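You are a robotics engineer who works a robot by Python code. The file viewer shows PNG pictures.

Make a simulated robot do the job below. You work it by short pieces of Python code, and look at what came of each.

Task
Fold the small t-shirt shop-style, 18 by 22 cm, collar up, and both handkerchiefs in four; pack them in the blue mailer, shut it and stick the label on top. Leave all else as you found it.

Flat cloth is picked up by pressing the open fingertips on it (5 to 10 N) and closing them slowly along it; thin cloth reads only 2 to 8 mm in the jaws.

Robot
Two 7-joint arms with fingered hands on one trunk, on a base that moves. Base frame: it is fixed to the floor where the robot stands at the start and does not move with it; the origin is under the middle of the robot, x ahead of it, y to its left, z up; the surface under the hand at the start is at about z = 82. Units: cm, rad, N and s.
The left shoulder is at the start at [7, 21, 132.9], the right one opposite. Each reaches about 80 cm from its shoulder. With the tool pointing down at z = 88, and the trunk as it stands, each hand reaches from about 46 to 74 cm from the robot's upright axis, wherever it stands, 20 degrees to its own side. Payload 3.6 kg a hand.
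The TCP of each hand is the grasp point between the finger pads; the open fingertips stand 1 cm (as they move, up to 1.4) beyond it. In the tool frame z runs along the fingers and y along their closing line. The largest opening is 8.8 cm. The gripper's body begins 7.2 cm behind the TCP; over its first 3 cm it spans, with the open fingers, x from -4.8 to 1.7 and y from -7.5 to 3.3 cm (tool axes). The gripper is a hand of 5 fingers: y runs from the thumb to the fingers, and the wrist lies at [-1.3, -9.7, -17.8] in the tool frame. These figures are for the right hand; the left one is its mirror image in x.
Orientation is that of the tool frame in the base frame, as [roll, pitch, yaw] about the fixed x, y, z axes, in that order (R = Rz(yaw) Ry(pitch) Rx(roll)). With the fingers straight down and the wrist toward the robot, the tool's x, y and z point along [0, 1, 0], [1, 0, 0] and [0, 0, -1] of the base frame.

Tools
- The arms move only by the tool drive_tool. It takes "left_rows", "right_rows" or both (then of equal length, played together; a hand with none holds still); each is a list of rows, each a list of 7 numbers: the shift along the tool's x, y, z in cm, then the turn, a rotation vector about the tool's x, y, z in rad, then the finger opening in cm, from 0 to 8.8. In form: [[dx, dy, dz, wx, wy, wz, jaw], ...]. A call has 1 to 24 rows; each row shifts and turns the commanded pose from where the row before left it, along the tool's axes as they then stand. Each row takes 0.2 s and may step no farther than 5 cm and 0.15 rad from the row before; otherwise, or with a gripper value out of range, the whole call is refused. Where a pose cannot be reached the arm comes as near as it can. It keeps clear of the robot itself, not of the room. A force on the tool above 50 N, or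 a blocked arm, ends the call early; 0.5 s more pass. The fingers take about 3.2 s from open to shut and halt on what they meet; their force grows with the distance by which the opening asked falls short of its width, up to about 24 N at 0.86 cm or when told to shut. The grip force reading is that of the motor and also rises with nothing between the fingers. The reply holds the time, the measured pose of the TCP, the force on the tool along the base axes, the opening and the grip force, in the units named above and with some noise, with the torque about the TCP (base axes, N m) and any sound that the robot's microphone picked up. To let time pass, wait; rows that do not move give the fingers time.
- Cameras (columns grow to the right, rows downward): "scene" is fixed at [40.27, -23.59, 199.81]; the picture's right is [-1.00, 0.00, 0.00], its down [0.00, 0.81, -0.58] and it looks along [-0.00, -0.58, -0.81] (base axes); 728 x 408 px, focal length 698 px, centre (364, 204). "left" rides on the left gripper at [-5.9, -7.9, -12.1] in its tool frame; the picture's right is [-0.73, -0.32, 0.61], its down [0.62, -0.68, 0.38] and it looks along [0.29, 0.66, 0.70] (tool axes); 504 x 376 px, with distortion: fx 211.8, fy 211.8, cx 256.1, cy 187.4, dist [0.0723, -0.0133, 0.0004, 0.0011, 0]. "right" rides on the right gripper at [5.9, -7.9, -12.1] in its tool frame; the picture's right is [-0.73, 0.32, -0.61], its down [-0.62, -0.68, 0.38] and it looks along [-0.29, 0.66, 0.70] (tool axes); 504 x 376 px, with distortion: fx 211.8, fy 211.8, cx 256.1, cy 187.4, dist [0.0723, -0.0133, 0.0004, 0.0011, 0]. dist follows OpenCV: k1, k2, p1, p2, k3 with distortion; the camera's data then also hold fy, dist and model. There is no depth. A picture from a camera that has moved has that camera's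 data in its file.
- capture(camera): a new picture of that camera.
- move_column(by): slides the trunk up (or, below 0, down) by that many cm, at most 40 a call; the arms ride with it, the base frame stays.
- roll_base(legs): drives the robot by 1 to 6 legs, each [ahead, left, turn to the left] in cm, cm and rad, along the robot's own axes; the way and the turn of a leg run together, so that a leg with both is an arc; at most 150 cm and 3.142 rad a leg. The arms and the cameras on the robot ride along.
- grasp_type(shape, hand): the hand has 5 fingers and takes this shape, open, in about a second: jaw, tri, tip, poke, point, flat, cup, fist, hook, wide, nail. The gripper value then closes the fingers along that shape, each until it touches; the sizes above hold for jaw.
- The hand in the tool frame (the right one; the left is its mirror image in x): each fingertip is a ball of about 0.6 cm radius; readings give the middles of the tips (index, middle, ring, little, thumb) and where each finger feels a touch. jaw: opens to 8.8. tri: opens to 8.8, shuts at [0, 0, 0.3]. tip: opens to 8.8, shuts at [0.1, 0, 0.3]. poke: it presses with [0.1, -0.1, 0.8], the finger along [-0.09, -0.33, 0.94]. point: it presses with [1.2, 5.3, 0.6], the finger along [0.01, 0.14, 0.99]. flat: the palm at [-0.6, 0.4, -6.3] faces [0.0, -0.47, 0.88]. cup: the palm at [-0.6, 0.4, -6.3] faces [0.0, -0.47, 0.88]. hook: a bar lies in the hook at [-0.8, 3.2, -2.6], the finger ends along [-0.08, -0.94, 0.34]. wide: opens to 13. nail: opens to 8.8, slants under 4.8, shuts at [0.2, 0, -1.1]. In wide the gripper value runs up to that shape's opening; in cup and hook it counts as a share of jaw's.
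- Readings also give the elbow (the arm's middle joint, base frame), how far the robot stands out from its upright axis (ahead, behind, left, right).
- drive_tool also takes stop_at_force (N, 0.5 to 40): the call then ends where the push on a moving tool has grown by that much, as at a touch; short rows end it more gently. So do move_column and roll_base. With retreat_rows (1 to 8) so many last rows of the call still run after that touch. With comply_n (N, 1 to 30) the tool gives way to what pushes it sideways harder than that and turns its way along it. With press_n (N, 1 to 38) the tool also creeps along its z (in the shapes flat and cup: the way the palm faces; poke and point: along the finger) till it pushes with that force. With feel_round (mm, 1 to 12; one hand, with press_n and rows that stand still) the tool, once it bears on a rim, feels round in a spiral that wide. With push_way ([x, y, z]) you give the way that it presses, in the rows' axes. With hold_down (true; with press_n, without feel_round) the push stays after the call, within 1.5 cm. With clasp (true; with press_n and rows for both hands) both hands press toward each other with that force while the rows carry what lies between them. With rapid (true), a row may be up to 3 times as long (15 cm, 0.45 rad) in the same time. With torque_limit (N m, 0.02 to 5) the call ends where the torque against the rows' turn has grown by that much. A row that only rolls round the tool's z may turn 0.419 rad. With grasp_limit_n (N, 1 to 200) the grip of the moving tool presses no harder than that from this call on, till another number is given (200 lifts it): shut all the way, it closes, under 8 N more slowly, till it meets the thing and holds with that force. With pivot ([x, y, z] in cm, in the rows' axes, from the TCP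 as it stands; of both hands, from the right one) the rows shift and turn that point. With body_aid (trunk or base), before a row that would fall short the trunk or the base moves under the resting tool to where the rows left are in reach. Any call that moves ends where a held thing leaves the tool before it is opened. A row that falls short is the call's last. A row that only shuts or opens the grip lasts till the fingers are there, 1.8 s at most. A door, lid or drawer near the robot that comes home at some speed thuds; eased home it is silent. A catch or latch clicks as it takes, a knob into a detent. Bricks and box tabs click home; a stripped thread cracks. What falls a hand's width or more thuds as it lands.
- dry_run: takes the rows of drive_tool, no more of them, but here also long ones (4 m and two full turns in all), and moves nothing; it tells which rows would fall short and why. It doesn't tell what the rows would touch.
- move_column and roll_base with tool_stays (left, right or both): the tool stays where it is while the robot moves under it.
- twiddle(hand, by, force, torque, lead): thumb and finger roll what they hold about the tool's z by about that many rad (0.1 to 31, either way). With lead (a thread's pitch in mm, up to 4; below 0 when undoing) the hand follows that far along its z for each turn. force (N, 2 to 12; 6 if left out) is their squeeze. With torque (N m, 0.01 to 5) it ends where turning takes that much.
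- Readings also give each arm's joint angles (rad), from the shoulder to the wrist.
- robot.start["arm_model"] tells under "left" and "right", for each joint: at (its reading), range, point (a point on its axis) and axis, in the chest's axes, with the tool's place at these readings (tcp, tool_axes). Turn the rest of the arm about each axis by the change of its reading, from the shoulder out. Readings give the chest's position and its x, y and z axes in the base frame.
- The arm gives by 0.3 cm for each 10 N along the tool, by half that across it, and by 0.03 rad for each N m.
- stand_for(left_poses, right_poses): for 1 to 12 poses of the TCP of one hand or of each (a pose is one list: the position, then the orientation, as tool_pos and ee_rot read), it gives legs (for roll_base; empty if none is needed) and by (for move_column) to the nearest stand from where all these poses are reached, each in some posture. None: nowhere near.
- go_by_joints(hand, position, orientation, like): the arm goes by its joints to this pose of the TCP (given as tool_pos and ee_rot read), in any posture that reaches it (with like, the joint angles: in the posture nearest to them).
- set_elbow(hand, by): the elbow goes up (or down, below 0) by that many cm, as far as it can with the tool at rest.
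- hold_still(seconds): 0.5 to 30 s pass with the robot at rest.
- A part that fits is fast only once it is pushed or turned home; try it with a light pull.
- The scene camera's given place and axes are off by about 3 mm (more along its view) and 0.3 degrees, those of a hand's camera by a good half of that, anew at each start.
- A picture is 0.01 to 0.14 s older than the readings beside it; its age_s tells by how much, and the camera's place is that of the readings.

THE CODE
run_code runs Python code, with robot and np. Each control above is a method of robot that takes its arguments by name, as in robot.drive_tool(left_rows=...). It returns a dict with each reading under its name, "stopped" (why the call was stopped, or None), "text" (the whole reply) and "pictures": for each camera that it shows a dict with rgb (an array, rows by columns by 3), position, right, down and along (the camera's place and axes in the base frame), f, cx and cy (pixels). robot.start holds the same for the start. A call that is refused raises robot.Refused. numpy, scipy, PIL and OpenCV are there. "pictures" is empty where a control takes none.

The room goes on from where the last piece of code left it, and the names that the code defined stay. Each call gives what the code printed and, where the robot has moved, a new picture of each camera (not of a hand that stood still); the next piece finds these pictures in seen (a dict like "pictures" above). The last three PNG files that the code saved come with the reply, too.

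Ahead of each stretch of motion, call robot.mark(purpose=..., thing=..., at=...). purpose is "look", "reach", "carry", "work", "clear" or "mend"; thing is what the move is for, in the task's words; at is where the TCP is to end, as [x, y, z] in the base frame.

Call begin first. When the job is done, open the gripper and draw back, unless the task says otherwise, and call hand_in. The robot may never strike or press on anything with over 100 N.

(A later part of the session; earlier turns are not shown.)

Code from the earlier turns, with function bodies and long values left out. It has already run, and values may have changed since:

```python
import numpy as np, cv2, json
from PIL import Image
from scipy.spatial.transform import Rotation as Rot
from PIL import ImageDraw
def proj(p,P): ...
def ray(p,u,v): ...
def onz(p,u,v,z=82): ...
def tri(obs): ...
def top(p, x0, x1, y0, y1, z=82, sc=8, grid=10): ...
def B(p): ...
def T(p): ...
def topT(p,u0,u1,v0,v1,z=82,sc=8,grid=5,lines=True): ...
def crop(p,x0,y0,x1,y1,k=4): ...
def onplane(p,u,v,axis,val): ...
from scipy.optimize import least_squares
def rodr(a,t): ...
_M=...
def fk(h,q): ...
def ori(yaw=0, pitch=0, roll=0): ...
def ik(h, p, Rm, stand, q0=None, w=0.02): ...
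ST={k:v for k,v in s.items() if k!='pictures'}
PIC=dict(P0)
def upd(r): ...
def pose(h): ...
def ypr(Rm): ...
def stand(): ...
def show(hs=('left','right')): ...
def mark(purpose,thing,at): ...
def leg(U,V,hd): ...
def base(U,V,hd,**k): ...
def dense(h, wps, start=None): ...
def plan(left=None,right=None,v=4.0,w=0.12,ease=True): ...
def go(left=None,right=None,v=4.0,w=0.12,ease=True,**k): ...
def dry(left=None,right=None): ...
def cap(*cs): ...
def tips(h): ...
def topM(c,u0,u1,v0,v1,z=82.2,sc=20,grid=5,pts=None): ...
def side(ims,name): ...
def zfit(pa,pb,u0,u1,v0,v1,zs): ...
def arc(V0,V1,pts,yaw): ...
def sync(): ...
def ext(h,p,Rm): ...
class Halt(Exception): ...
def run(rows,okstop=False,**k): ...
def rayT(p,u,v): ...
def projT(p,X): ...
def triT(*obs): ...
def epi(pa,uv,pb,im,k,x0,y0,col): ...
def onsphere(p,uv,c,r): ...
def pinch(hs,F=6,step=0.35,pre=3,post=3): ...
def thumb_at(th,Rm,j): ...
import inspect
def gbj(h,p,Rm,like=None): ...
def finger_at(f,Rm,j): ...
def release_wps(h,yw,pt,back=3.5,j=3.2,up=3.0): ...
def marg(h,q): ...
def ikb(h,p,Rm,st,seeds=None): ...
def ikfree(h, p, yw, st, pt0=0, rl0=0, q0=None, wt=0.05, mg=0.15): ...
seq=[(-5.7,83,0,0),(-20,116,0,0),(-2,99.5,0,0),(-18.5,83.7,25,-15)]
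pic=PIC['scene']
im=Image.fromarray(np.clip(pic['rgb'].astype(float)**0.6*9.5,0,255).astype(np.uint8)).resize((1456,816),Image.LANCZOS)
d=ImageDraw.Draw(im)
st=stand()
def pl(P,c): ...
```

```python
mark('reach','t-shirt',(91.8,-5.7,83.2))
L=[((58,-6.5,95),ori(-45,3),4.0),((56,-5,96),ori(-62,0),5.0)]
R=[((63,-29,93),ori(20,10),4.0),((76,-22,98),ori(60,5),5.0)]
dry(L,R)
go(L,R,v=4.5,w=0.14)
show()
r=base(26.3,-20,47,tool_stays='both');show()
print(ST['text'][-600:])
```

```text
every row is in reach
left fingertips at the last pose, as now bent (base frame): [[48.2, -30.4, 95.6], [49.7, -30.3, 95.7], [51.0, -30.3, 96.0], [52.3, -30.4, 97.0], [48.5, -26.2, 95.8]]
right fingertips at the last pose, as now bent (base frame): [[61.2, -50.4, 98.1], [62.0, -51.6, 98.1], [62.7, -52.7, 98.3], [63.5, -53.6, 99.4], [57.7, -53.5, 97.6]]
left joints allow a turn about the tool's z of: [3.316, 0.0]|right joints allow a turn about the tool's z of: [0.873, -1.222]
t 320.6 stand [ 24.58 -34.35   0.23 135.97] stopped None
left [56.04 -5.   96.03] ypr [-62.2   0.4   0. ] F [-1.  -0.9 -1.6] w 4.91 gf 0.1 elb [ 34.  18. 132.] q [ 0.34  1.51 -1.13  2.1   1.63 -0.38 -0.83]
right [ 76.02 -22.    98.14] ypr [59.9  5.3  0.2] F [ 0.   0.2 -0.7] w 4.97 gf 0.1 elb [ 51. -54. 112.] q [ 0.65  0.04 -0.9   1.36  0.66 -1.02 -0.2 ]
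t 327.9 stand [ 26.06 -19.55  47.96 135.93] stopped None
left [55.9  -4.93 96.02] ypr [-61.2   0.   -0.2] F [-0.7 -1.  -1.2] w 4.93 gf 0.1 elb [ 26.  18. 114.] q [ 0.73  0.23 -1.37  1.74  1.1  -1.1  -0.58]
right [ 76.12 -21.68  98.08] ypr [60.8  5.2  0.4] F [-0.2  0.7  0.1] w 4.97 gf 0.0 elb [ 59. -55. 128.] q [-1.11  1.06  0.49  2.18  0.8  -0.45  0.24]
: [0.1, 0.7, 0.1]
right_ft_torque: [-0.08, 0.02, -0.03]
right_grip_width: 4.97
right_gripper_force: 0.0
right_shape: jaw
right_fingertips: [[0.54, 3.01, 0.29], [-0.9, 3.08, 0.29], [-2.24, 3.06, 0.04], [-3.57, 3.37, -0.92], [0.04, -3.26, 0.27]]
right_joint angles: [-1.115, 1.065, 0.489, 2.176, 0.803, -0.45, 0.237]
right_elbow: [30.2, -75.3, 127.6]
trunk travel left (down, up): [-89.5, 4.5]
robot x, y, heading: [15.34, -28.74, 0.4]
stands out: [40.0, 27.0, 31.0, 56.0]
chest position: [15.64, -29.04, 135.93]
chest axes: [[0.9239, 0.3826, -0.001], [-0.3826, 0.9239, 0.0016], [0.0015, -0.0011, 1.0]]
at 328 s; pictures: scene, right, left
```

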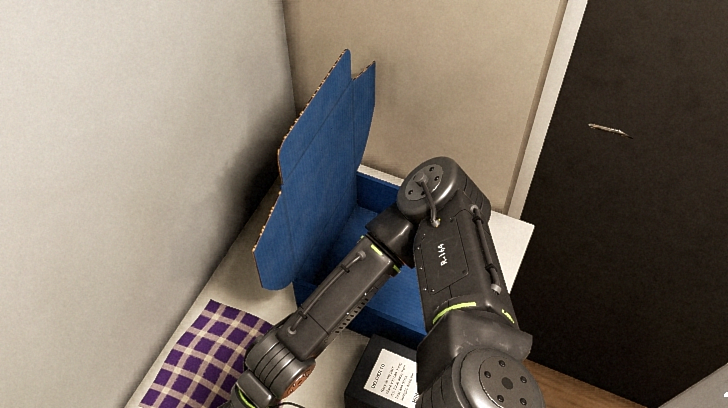

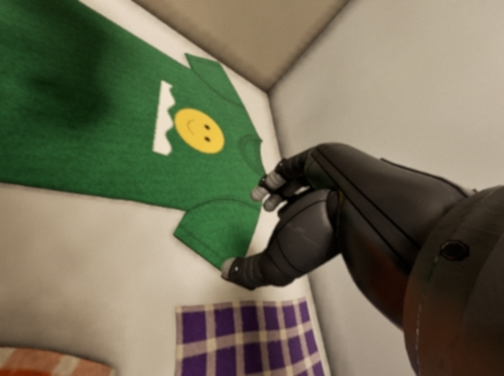

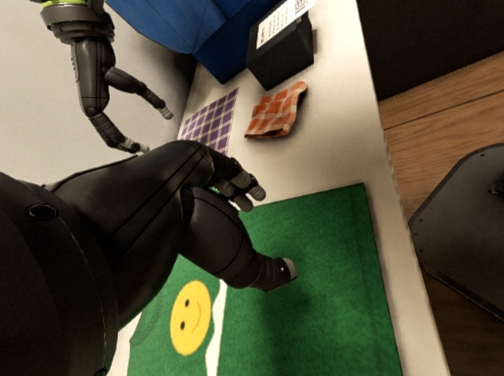

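```python
cap()
side([topM('left',46,103,-42,32,sc=12),topM('right',46,103,-42,32,sc=12)],'b.png')
L=[((54.2,-5.7,90),ori(-85,0),5),((54.2,-5.7,83.2),ori(-90,0),5)]
R=[((88,-9,91),ori(85,0),5),((91.5,-5.7,83.2),ori(90,0),5)]
dry(L,R)
for zc in (136,130,127):
    st=stand();st[3]=zc
    for h,p,yw in(('right',(91.5,-5.7,83),90),('left',(54.2,-5.7,83),-90)):
        q,e,pts=ik(h,p,ori(yw,0),st);print(zc,h,q.round(2),round(e,2),pts[3].round(0))
```

```text
every row is in reach
left fingertips at the last pose, as now bent (base frame): [[44.9, -30.5, 82.8], [46.3, -31.1, 82.9], [47.4, -31.8, 83.2], [48.5, -32.4, 84.2], [48.0, -25.0, 83.0]]
right fingertips at the last pose, as now bent (base frame): [[81.3, -40.8, 83.0], [82.6, -41.3, 83.0], [83.9, -41.9, 83.3], [85.1, -42.3, 84.3], [79.1, -46.6, 83.0]]
136 right [ 0.68  0.39  0.37  0.35  0.79 -1.05 -1.64] 0.0 [ 69. -22. 116.]
136 left [ 0.56 -0.01 -1.32  1.11  1.22 -1.2  -1.5 ] 0.0 [ 29.  10. 110.]
130 right [ 0.46  0.5   0.06  0.88  1.04 -1.18 -1.26] 0.0 [ 67. -28. 107.]
130 left [ 0.7   0.08 -1.44  1.36  1.34 -1.2  -1.29] 0.0 [ 29.  15. 107.]
127 right [ 0.43  0.56  0.01  1.02  1.08 -1.21 -1.15] 0.0 [ 67. -29. 105.]
127 left [ 0.78  0.11 -1.48  1.46  1.39 -1.2  -1.2 ] 0.0 [ 29.  16. 105.]
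at 328 s; pictures: scene, b.png
```

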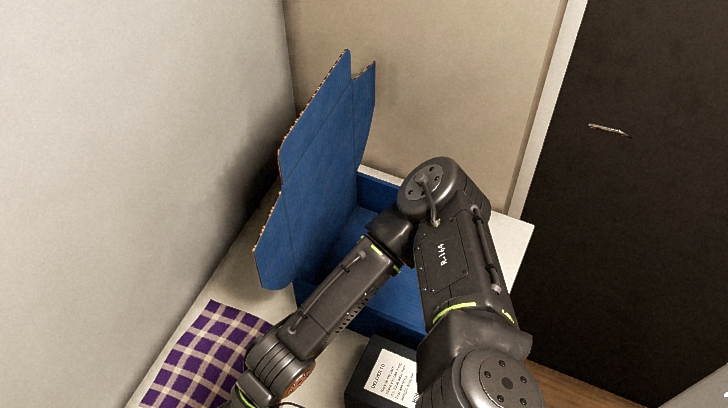

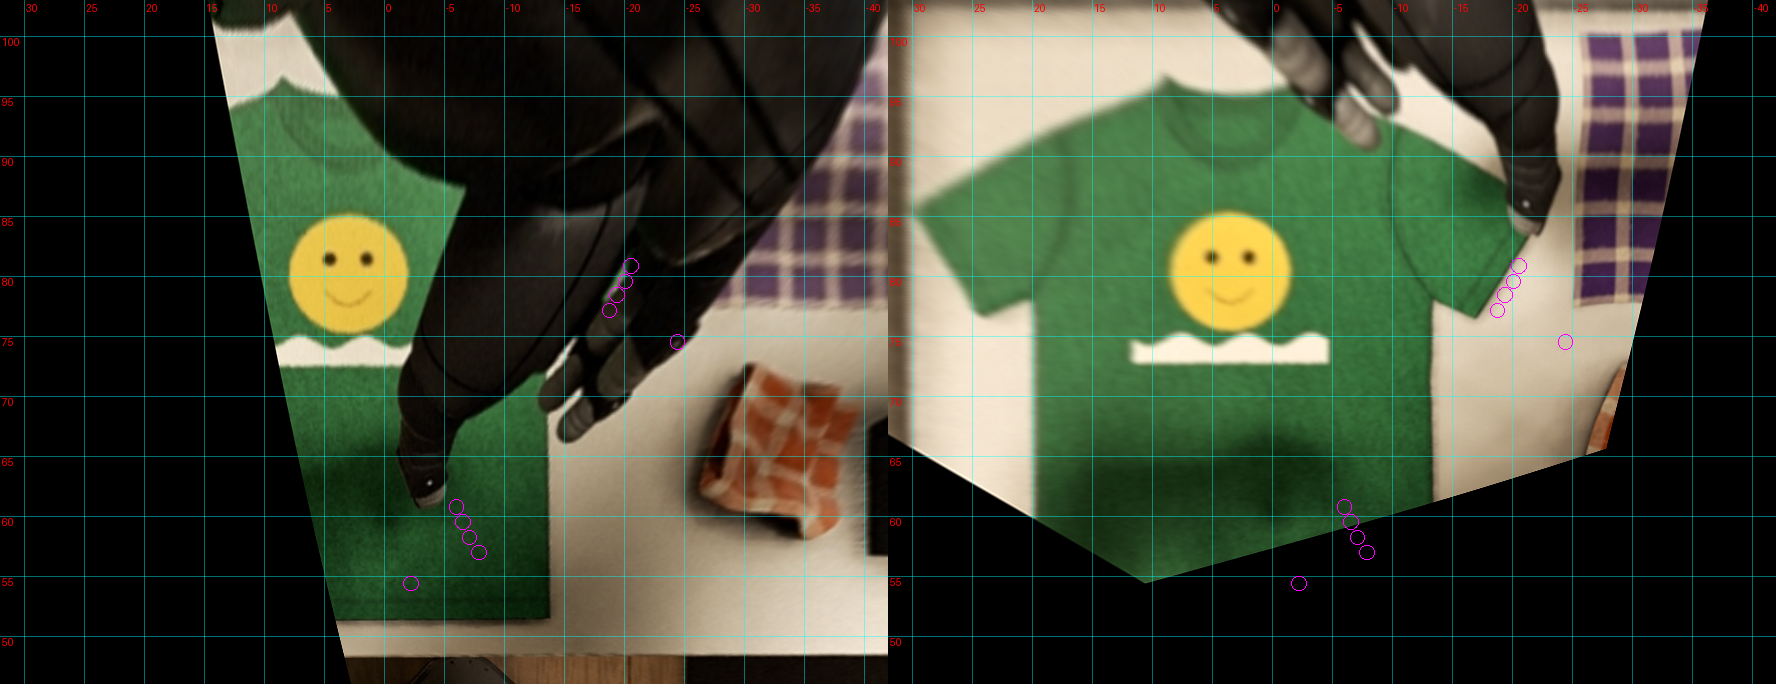

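```python
upd(robot.move_column(by=-6))
L=[((54.6,-5.8,87),ori(-86,0),5),((54.3,-5.95,85),ori(-90,-0.6),5),((54.3,-5.95,83.6),ori(-90,-0.6),5)]
R=[((88,-9,88),ori(85,0),5),((91.0,-5.95,85),ori(90,-0.6),5),((91.0,-5.95,83.6),ori(90,-0.6),5)]
dry(L,R)
go(L,R,v=[4.5,3,1.5],w=0.14);show()
r=pinch(['left','right'],F=8,step=0.4)
cap('left','right')
side([crop(PIC['left'],100,0,504,376,2),crop(PIC['right'],0,0,404,376,2)],'a.png')
side([topM('left',46,103,-30,32,sc=12),topM('right',46,103,-30,32,sc=12)],'b.png')
```

```text
every row is in reach
left fingertips at the last pose, as now bent (base frame): [[44.8, -30.8, 83.2], [46.2, -31.4, 83.3], [47.3, -32.1, 83.6], [48.4, -32.8, 84.6], [47.9, -25.3, 83.4]]
right fingertips at the last pose, as now bent (base frame): [[80.7, -40.9, 83.2], [82.0, -41.4, 83.2], [83.3, -42.0, 83.5], [84.6, -42.3, 84.5], [78.5, -46.7, 83.3]]
left joints allow a turn about the tool's z of: [1.047, -2.443]|right joints allow a turn about the tool's z of: [1.92, -0.524]
t 331.9 stand [ 26.07 -19.56  47.96 129.96] stopped None
left [54.16 -5.93 83.61] ypr [-89.8  -0.9   0.1] F [ 0.1 -1.3 -0.9] w 4.93 gf 0.1 elb [ 29.  16. 107.] q [ 0.74  0.12 -1.48  1.44  1.34 -1.17 -1.22]
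right [90.99 -5.86 83.54] ypr [89.7 -0.6 -0. ] F [-0.1  0.  -0.1] w 4.97 gf 0.1 elb [ 70. -33. 110.] q [ 0.48  0.76 -0.49  1.01  1.46 -0.94 -1.07]
left joints allow a turn about the tool's z of: [1.047, -2.443]|right joints allow a turn about the tool's z of: [2.793, -0.349]
t 339.2 stand [ 26.07 -19.56  47.96 129.97] stopped None
left [54.09 -5.94 83.05] ypr [-89.9  -0.3   0.1] F [-0.6 -1.1  9.1] w 0.75 gf 24.1 elb [ 29.  15. 107.] q [ 0.73  0.11 -1.48  1.41  1.35 -1.17 -1.25]
right [90.97 -5.79 83.06] ypr [89.6 -0.3 -0.1] F [1.8 0.1 8.2] w 0.64 gf 23.8 elb [ 70. -32. 110.] q [ 0.48  0.74 -0.48  0.97  1.46 -0.93 -1.1 ]
[[-0.23, 1.11, 0.32], [0.9, 0.91, 0.22], [2.3, 0.59, 0.03], [3.55, 0.75, -1.03], [0.11, -0.18, 0.05]] []
[[0.85, 0.94, 0.25], [-1.03, 0.88, 0.29], [-2.25, 0.47, 0.11], [-3.55, 0.67, -0.99], [0.27, -0.54, 0.1]] []
at 339 s; pictures: scene, right, left, a.png, b.png
```

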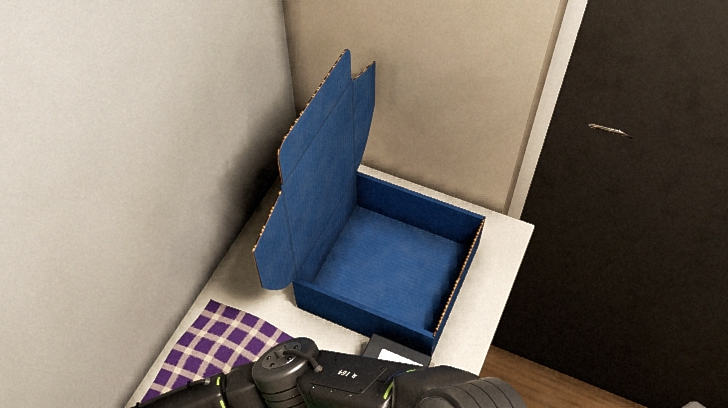

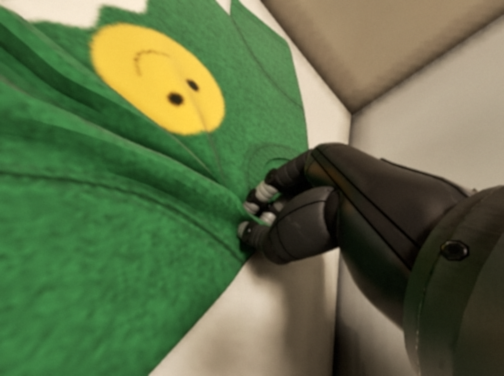

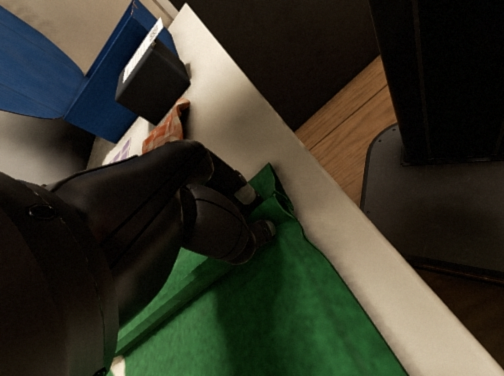

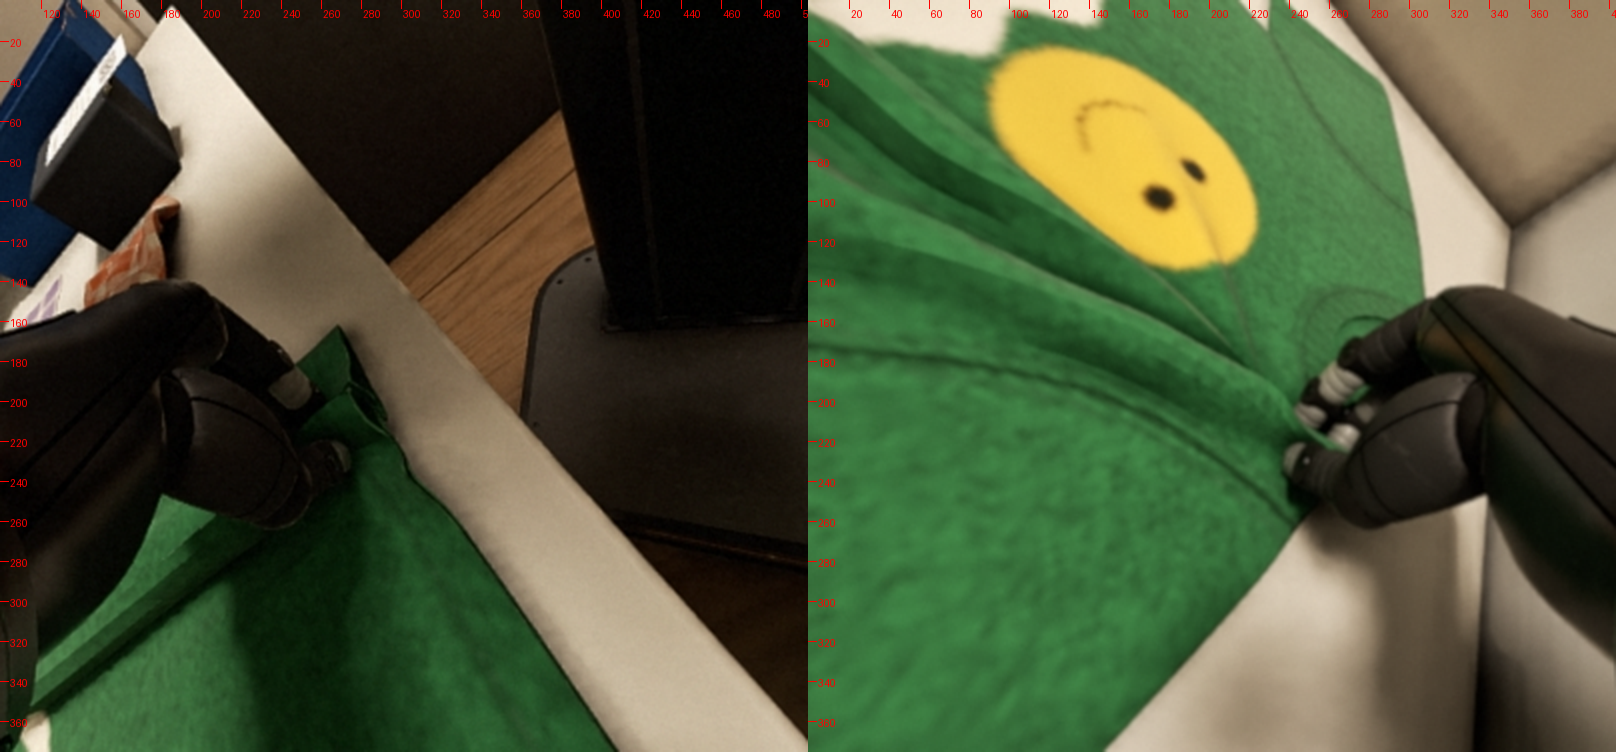

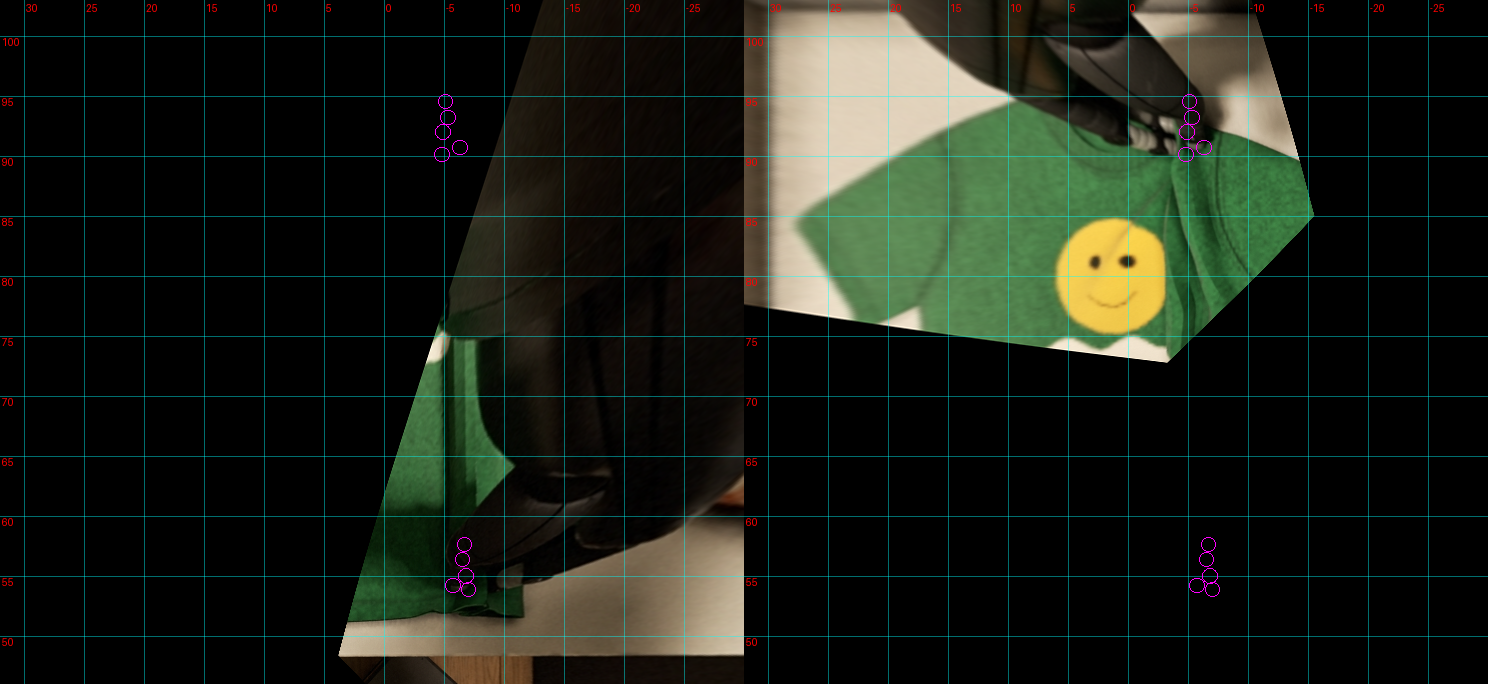

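```python
mark('work','t-shirt',(91,-19,117.5))
UL,UR=54.0,91.2
def sh(path,pl=0,pr=0):
    return [((UL,v,z),ori(-90,a),0) for v,z,a,b in path],[((UR,v,z),ori(90,b),0) for v,z,a,b in path]
full=[(-5.7,88,0,0),(-7.5,101,0,0),(-13,112,0,0),(-19.5,117.5,0,0),(-17,113.5,0,0),(-2,100,0,0),(-10,93,-8,12),(-18.5,84,-15,25)]
dry(*sh(full))
go(*sh(full[:2]),v=[2,3.2]);show()
cap('left','right')
side([crop(PIC['left'],0,0,504,376,2),crop(PIC['right'],0,0,404,376,2)],'a.png')
```

```text
every row is in reach
left fingertips at the last pose, as now bent (base frame): [[40.4, -40.3, 83.0], [41.6, -40.6, 83.2], [43.0, -41.1, 83.4], [44.0, -42.0, 84.3], [41.2, -39.4, 83.6]]
right fingertips at the last pose, as now bent (base frame): [[74.5, -54.3, 83.7], [76.1, -55.0, 83.7], [77.1, -56.0, 83.8], [78.1, -56.8, 84.8], [74.4, -55.7, 83.3]]
left joints allow a turn about the tool's z of: [1.222, -1.396]|right joints allow a turn about the tool's z of: [1.396, -0.524]
t 341.5 stand [ 26.07 -19.56  47.96 129.92] stopped None
left [ 54.09  -7.49 100.66] ypr [-89.8  -0.6   0.1] F [ 0.9 -0.9 -1.1] w 0.51 gf 23.9 elb [ 33.  22. 118.] q [ 1.17  0.15 -1.55  1.83  1.62 -1.17 -0.81]
right [ 91.2   -7.44 100.62] ypr [90.1 -0.4  0. ] F [-0.2  0.6 -0.3] w 0.51 gf 23.9 elb [ 73. -39. 117.] q [ 0.51  1.05 -0.4   1.46  1.5  -1.17 -0.71]
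at 342 s; pictures: scene, right, left, a.png
```

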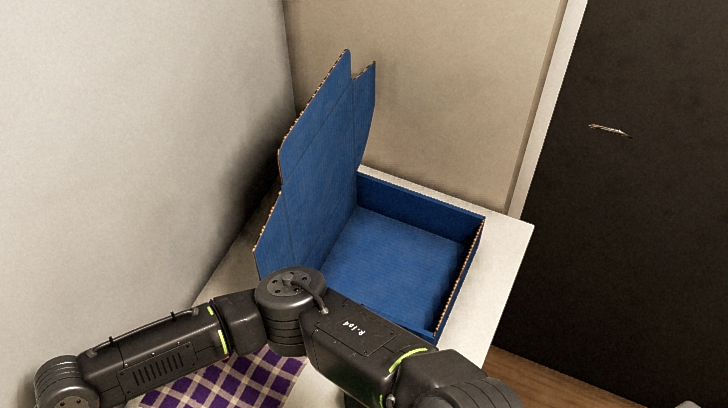

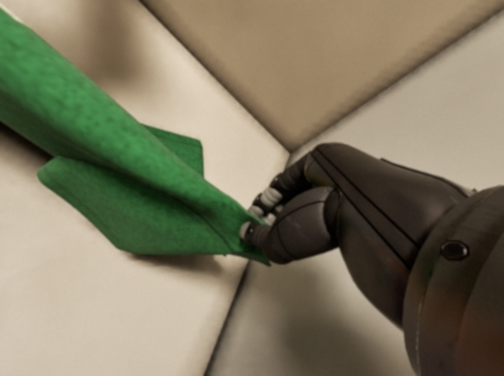

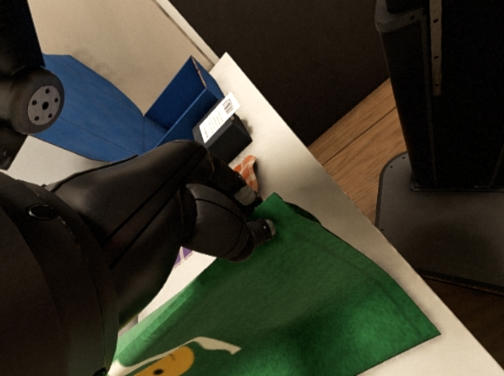

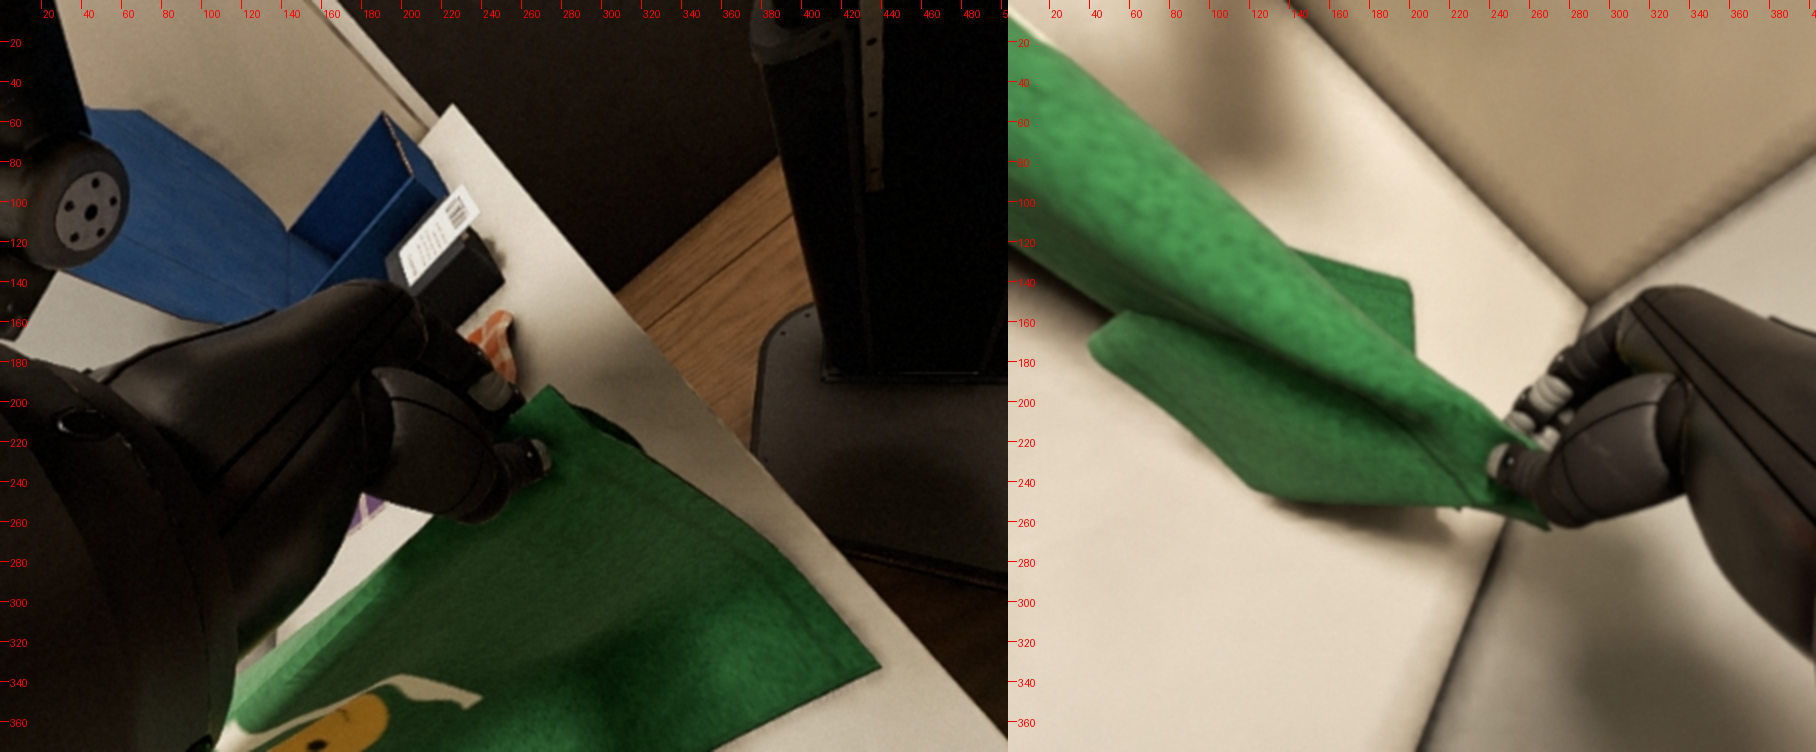

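```python
r=base(26.1,-26.5,49,tool_stays='both');show()
dry(*sh(full[2:]))
```

```text
t 345.3 stand [ 26.06 -26.68  48.65 129.93] stopped None
left [ 54.    -7.51 100.65] ypr [-89.8  -0.4  -0.1] F [-0.1 -0.6 -1.1] w 0.51 gf 23.8 elb [ 30.  17. 118.] q [ 1.18  0.26 -1.49  1.77  1.72 -1.25 -1.01]
right [ 91.16  -7.46 100.59] ypr [90.4 -0.2 -0. ] F [-0.4  0.6 -0.3] w 0.51 gf 23.8 elb [ 74. -40. 116.] q [ 0.67  0.9  -0.49  1.35  1.38 -1.2  -0.66]
every row is in reach
left fingertips at the last pose, as now bent (base frame): [[40.5, -40.5, 83.4], [41.6, -40.7, 83.6], [43.0, -41.0, 83.9], [44.0, -41.9, 84.8], [41.1, -39.5, 84.0]]
right fingertips at the last pose, as now bent (base frame): [[75.0, -54.3, 84.1], [76.1, -54.9, 84.2], [77.0, -56.0, 84.2], [78.1, -56.8, 85.1], [74.6, -55.6, 83.7]]
at 346 s; pictures: scene
```

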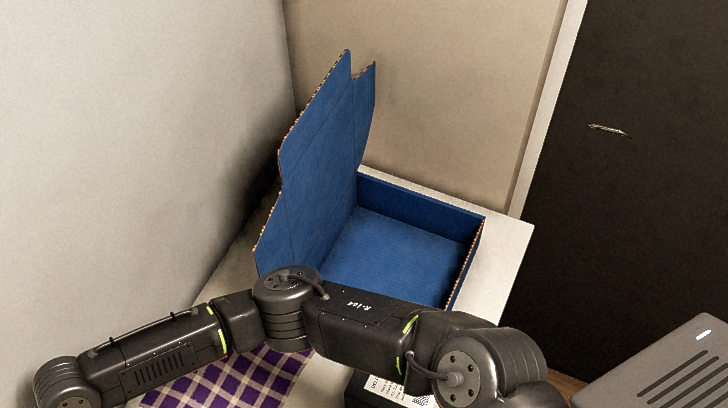

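```python
go(*sh([(-9,108,0,0),(-13,115.5,0,0)]),v=3.2);show()
eR=T(ST['right_elbow'])
if eR[0]<76:
    go(*sh([(-19.5,117.5,0,0)]),v=2.2);show()
cap('left','right','scene')
side([crop(PIC['left'],0,0,504,376,2),crop(PIC['right'],0,0,404,376,2)],'a.png')
```

```text
left joints allow a turn about the tool's z of: [0.873, -2.618]|right joints allow a turn about the tool's z of: [1.047, -0.349]
t 347.6 stand [ 26.06 -26.68  48.65 129.92] stopped None
left [ 53.98 -12.98 115.49] ypr [-89.8  -0.1   0.2] F [-0.1 -0.4 -1.5] w 0.51 gf 24.1 elb [ 34.  17. 130.] q [ 1.57  0.15 -1.46  1.88  2.02 -1.19 -0.76]
right [ 91.15 -13.01 115.54] ypr [89.9 -0.2 -0.2] F [ 0.2  0.6 -0.6] w 0.51 gf 23.7 elb [ 75. -46. 126.] q [ 1.06  1.25 -0.79  1.53  1.71 -1.29 -0.53]
left joints allow a turn about the tool's z of: [0.873, -1.047]|right joints allow a turn about the tool's z of: [1.222, -0.175]
t 349.5 stand [ 26.06 -26.68  48.65 129.93] stopped None
left [ 54.   -19.52 117.52] ypr [-90.3  -0.    0. ] F [ 1.1 -0.6 -1.5] w 0.51 gf 23.9 elb [ 38.  13. 132.] q [ 1.62 -0.01 -1.44  1.87  2.   -1.13 -0.6 ]
right [ 91.26 -19.4  117.47] ypr [89.9  0.2  0.1] F [-0.4  0.4 -0.4] w 0.51 gf 23.8 elb [ 73. -51. 128.] q [ 0.99  1.44 -0.74  1.58  1.87 -1.28 -0.63]
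at 350 s; pictures: scene, right, left, a.png
```

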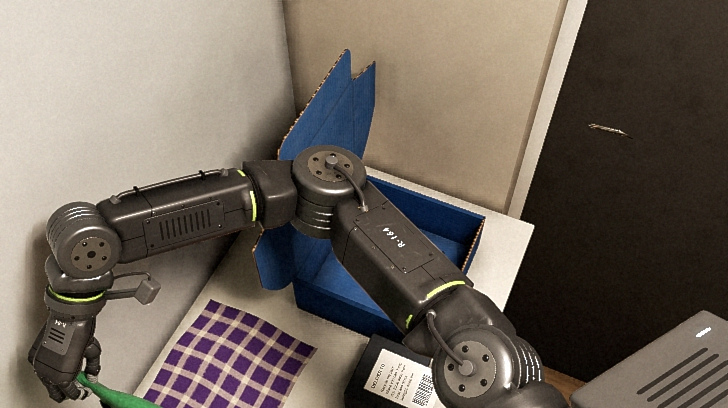

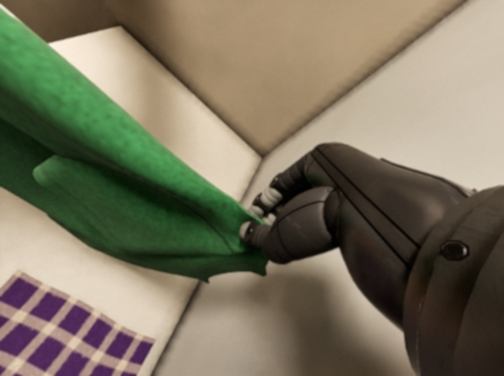

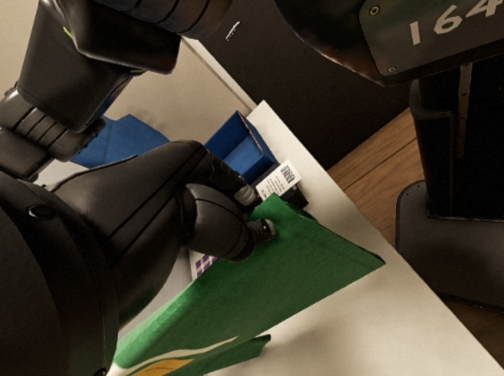

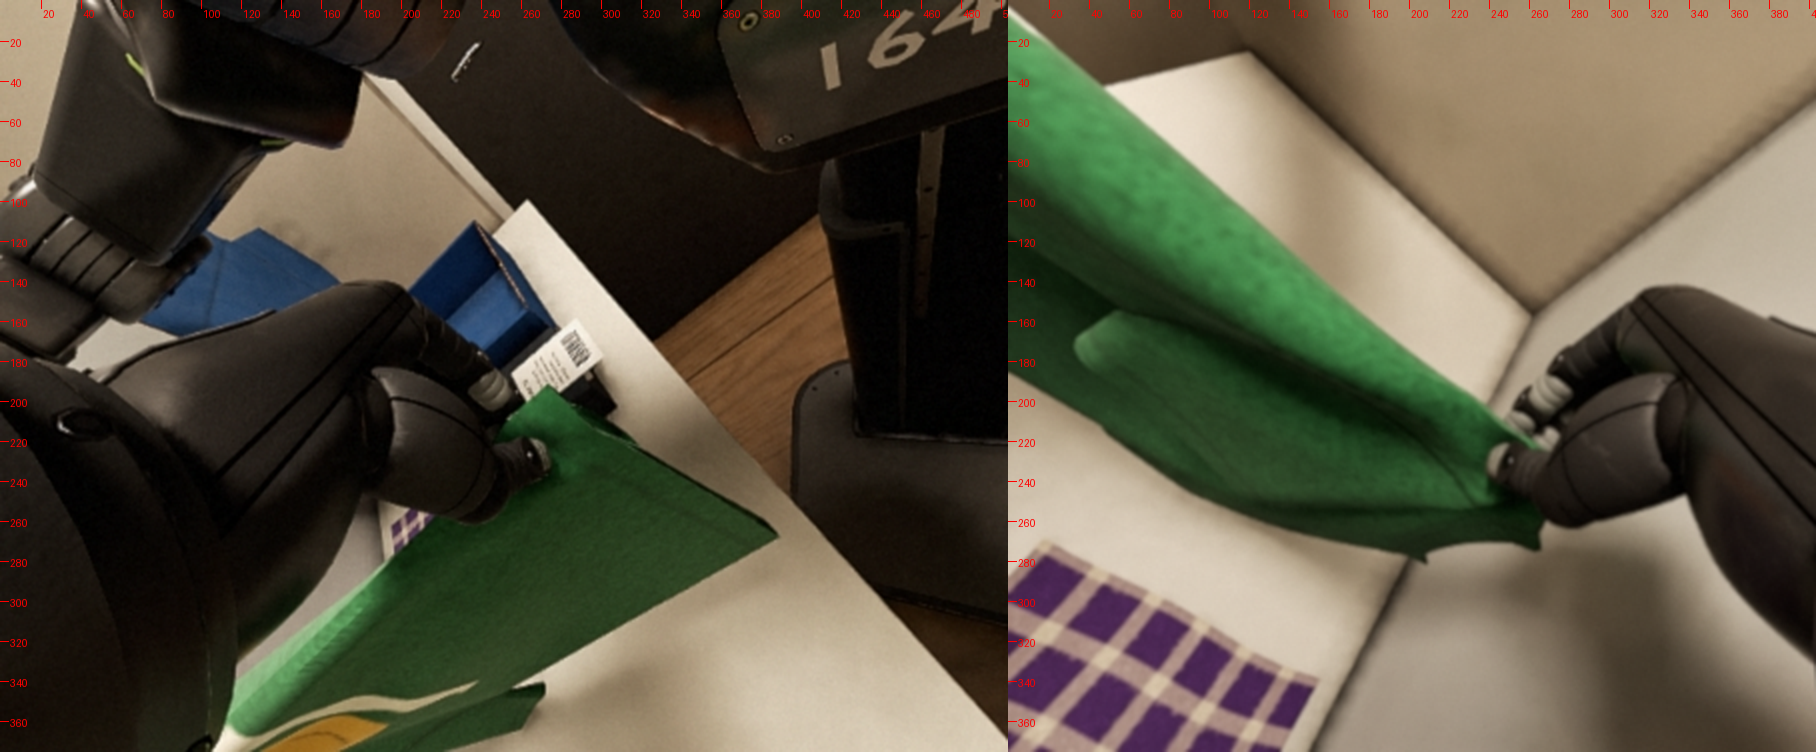

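```python
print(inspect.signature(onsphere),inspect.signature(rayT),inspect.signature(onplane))
def alongray(pic,u,v,zs):
    o,d=rayT(pic,u,v);return [(o+d*(z-o[2])/d[2]).round(1) for z in zs]
print('hem',alongray(PIC['left'],388,268,[95,94,93]))
print('sleeve low corner',alongray(PIC['left'],271,342,[91,89,87]))
print('sleeve tip',alongray(PIC['left'],261,364,[86,84,82.5]))
print('r neck',alongray(PIC['right'],208,280,[106,104,102]))
print('r sleeve low',alongray(PIC['right'],34,172,[110,108,106]))
print('r sleeve tip',alongray(PIC['right'],115,247,[104,102,100]))
print('left sleeve in right cam',alongray(PIC['right'],46,213,[86,84,82.5]))
```

```text
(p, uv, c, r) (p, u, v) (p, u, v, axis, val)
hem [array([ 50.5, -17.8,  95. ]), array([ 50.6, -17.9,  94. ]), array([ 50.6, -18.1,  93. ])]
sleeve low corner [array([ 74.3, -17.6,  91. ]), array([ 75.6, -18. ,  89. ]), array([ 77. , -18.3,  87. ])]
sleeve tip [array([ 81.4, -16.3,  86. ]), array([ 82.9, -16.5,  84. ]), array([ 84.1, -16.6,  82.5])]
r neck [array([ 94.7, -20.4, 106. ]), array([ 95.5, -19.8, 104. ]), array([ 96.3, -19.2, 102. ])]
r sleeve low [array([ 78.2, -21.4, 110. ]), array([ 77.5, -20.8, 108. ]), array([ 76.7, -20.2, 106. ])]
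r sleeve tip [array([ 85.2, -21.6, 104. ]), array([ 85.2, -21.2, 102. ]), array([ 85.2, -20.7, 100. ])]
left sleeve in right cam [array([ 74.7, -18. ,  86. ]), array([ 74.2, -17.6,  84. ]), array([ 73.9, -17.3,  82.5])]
at 350 s; pictures: none, as the robot has not moved
```

```python
mark('work','t-shirt',(91.2,-0.5,99.6))
pa=[(-18,114.7,0,0),(-9.5,106.2,0,0),(-4,102,0,0)]
go(*sh(pa),v=[2.2,2.5,2.2]);show()
eL=T(ST['left_elbow'])
if eL[1]<20.5:
    go(*sh([(-0.3,99.6,0,0)]),v=1.8);show()
cap('left','right')
side([crop(PIC['left'],0,0,504,376,2),crop(PIC['right'],0,0,404,376,2)],'a.png')
side([topM('left',46,103,-30,20,sc=12),topM('right',46,103,-30,20,sc=12)],'b.png')
```

```text
left joints allow a turn about the tool's z of: [1.396, -3.316]|right joints allow a turn about the tool's z of: [1.396, -0.524]
t 353.2 stand [ 26.06 -26.68  48.65 129.93] stopped None
left [ 53.93  -3.97 101.96] ypr [-89.8   0.3  -0.1] F [ 0.2 -1.  -1.4] w 0.51 gf 24.1 elb [ 29.  19. 123.] q [ 1.34  0.32 -1.62  1.74  1.92 -1.16 -1.13]
right [ 91.09  -4.06 102.01] ypr [90.4 -0.1 -0.1] F [-0.3 -0.3 -0.3] w 0.51 gf 24.0 elb [ 76. -38. 120.] q [ 0.94  0.95 -0.89  1.3   1.54 -1.05 -0.6 ]
left joints allow a turn about the tool's z of: [1.92, -1.92]|right joints allow a turn about the tool's z of: [2.443, -0.524]
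t 354.6 stand [ 26.06 -26.68  48.53 129.93] stopped None
left [53.97 -0.36 99.62] ypr [-90.3  -0.2   0. ] F [ 0.3 -0.7 -1.5] w 0.51 gf 24.0 elb [ 28.  19. 122.] q [ 1.3   0.36 -1.62  1.65  1.92 -1.2  -1.27]
right [91.24 -0.29 99.63] ypr [90.   0.   0.1] F [-0.6 -0.2  0. ] w 0.51 gf 23.6 elb [ 75. -34. 119.] q [ 0.98  0.81 -0.92  1.14  1.49 -1.03 -0.63]
at 355 s; pictures: scene, right, left, a.png, b.png
```

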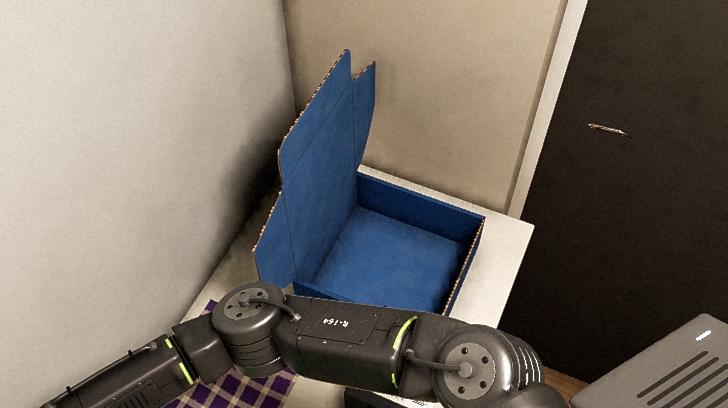

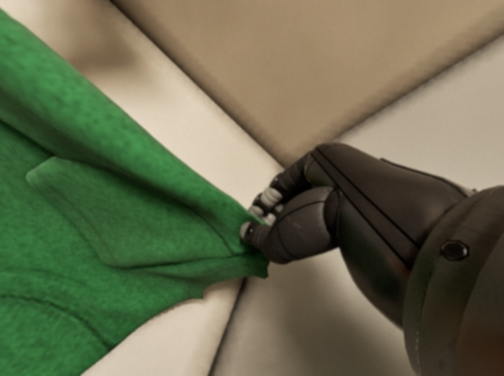

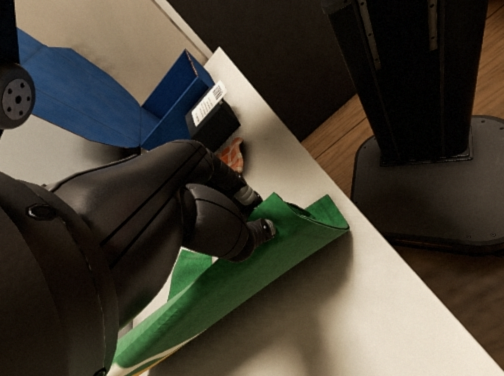

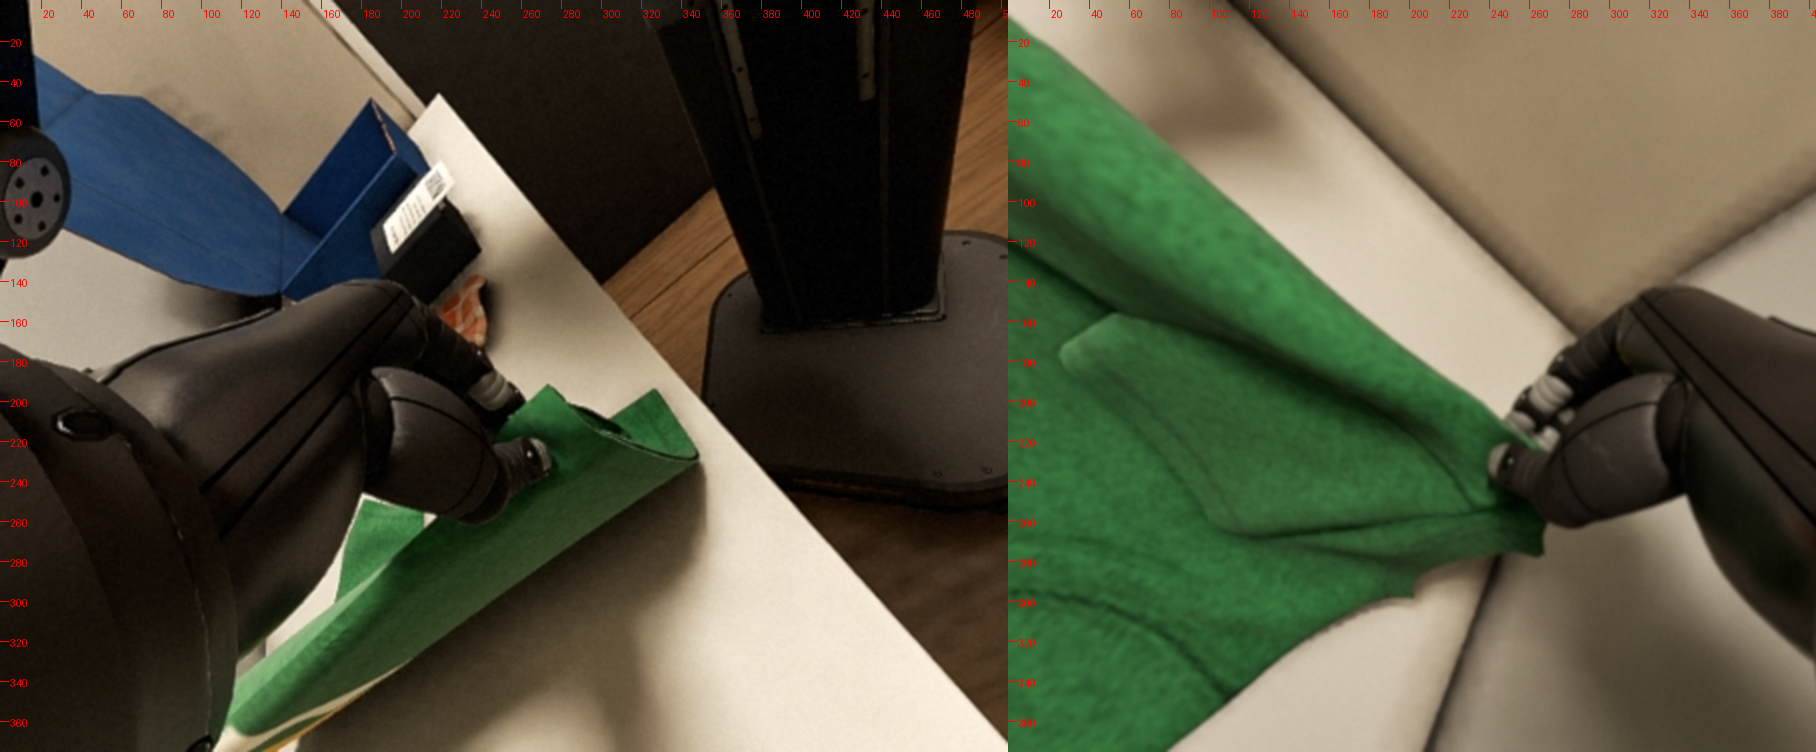

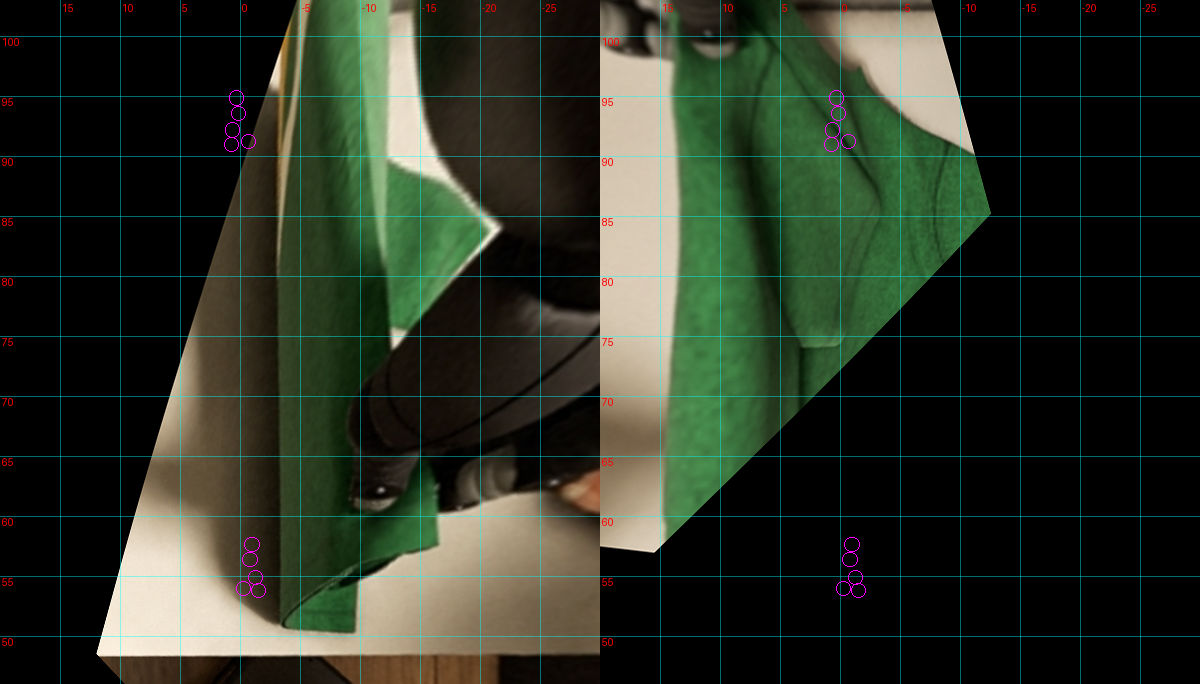

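```python
mark('work','t-shirt',(91.2,-18.2,83.9))
pb=[(-2.3,97.4,0,2),(-6,95.3,-3,8),(-11,91.5,-8,15)]
go(*sh(pb),v=[1.8,2.2,2.2]);show()
cap('left','right')
side([crop(PIC['left'],0,0,504,376,2),crop(PIC['right'],0,0,404,376,2)],'a.png')
side([topM('left',46,103,-30,20,sc=12),topM('right',46,103,-30,20,sc=12)],'b.png')
```

```text
left joints allow a turn about the tool's z of: [1.222, -1.571]|right joints allow a turn about the tool's z of: [0.349, -0.698]
t 357.8 stand [ 26.06 -26.68  48.65 129.89] stopped None
left [ 54.   -10.91  91.47] ypr [-89.8  -8.   -0.1] F [ 0.4  0.3 -0.9] w 0.51 gf 24.4 elb [ 34.  14. 119.] q [ 1.23  0.1  -1.84  1.67  1.61 -0.97 -0.93]
right [ 91.17 -10.99  91.44] ypr [89.9 15.1  0. ] F [-0.4  0.1  0.1] w 0.51 gf 24.3 elb [ 72. -44. 115.] q [ 0.46  1.01 -0.64  1.23  2.   -0.74 -1.2 ]
at 358 s; pictures: scene, right, left, a.png, b.png
```

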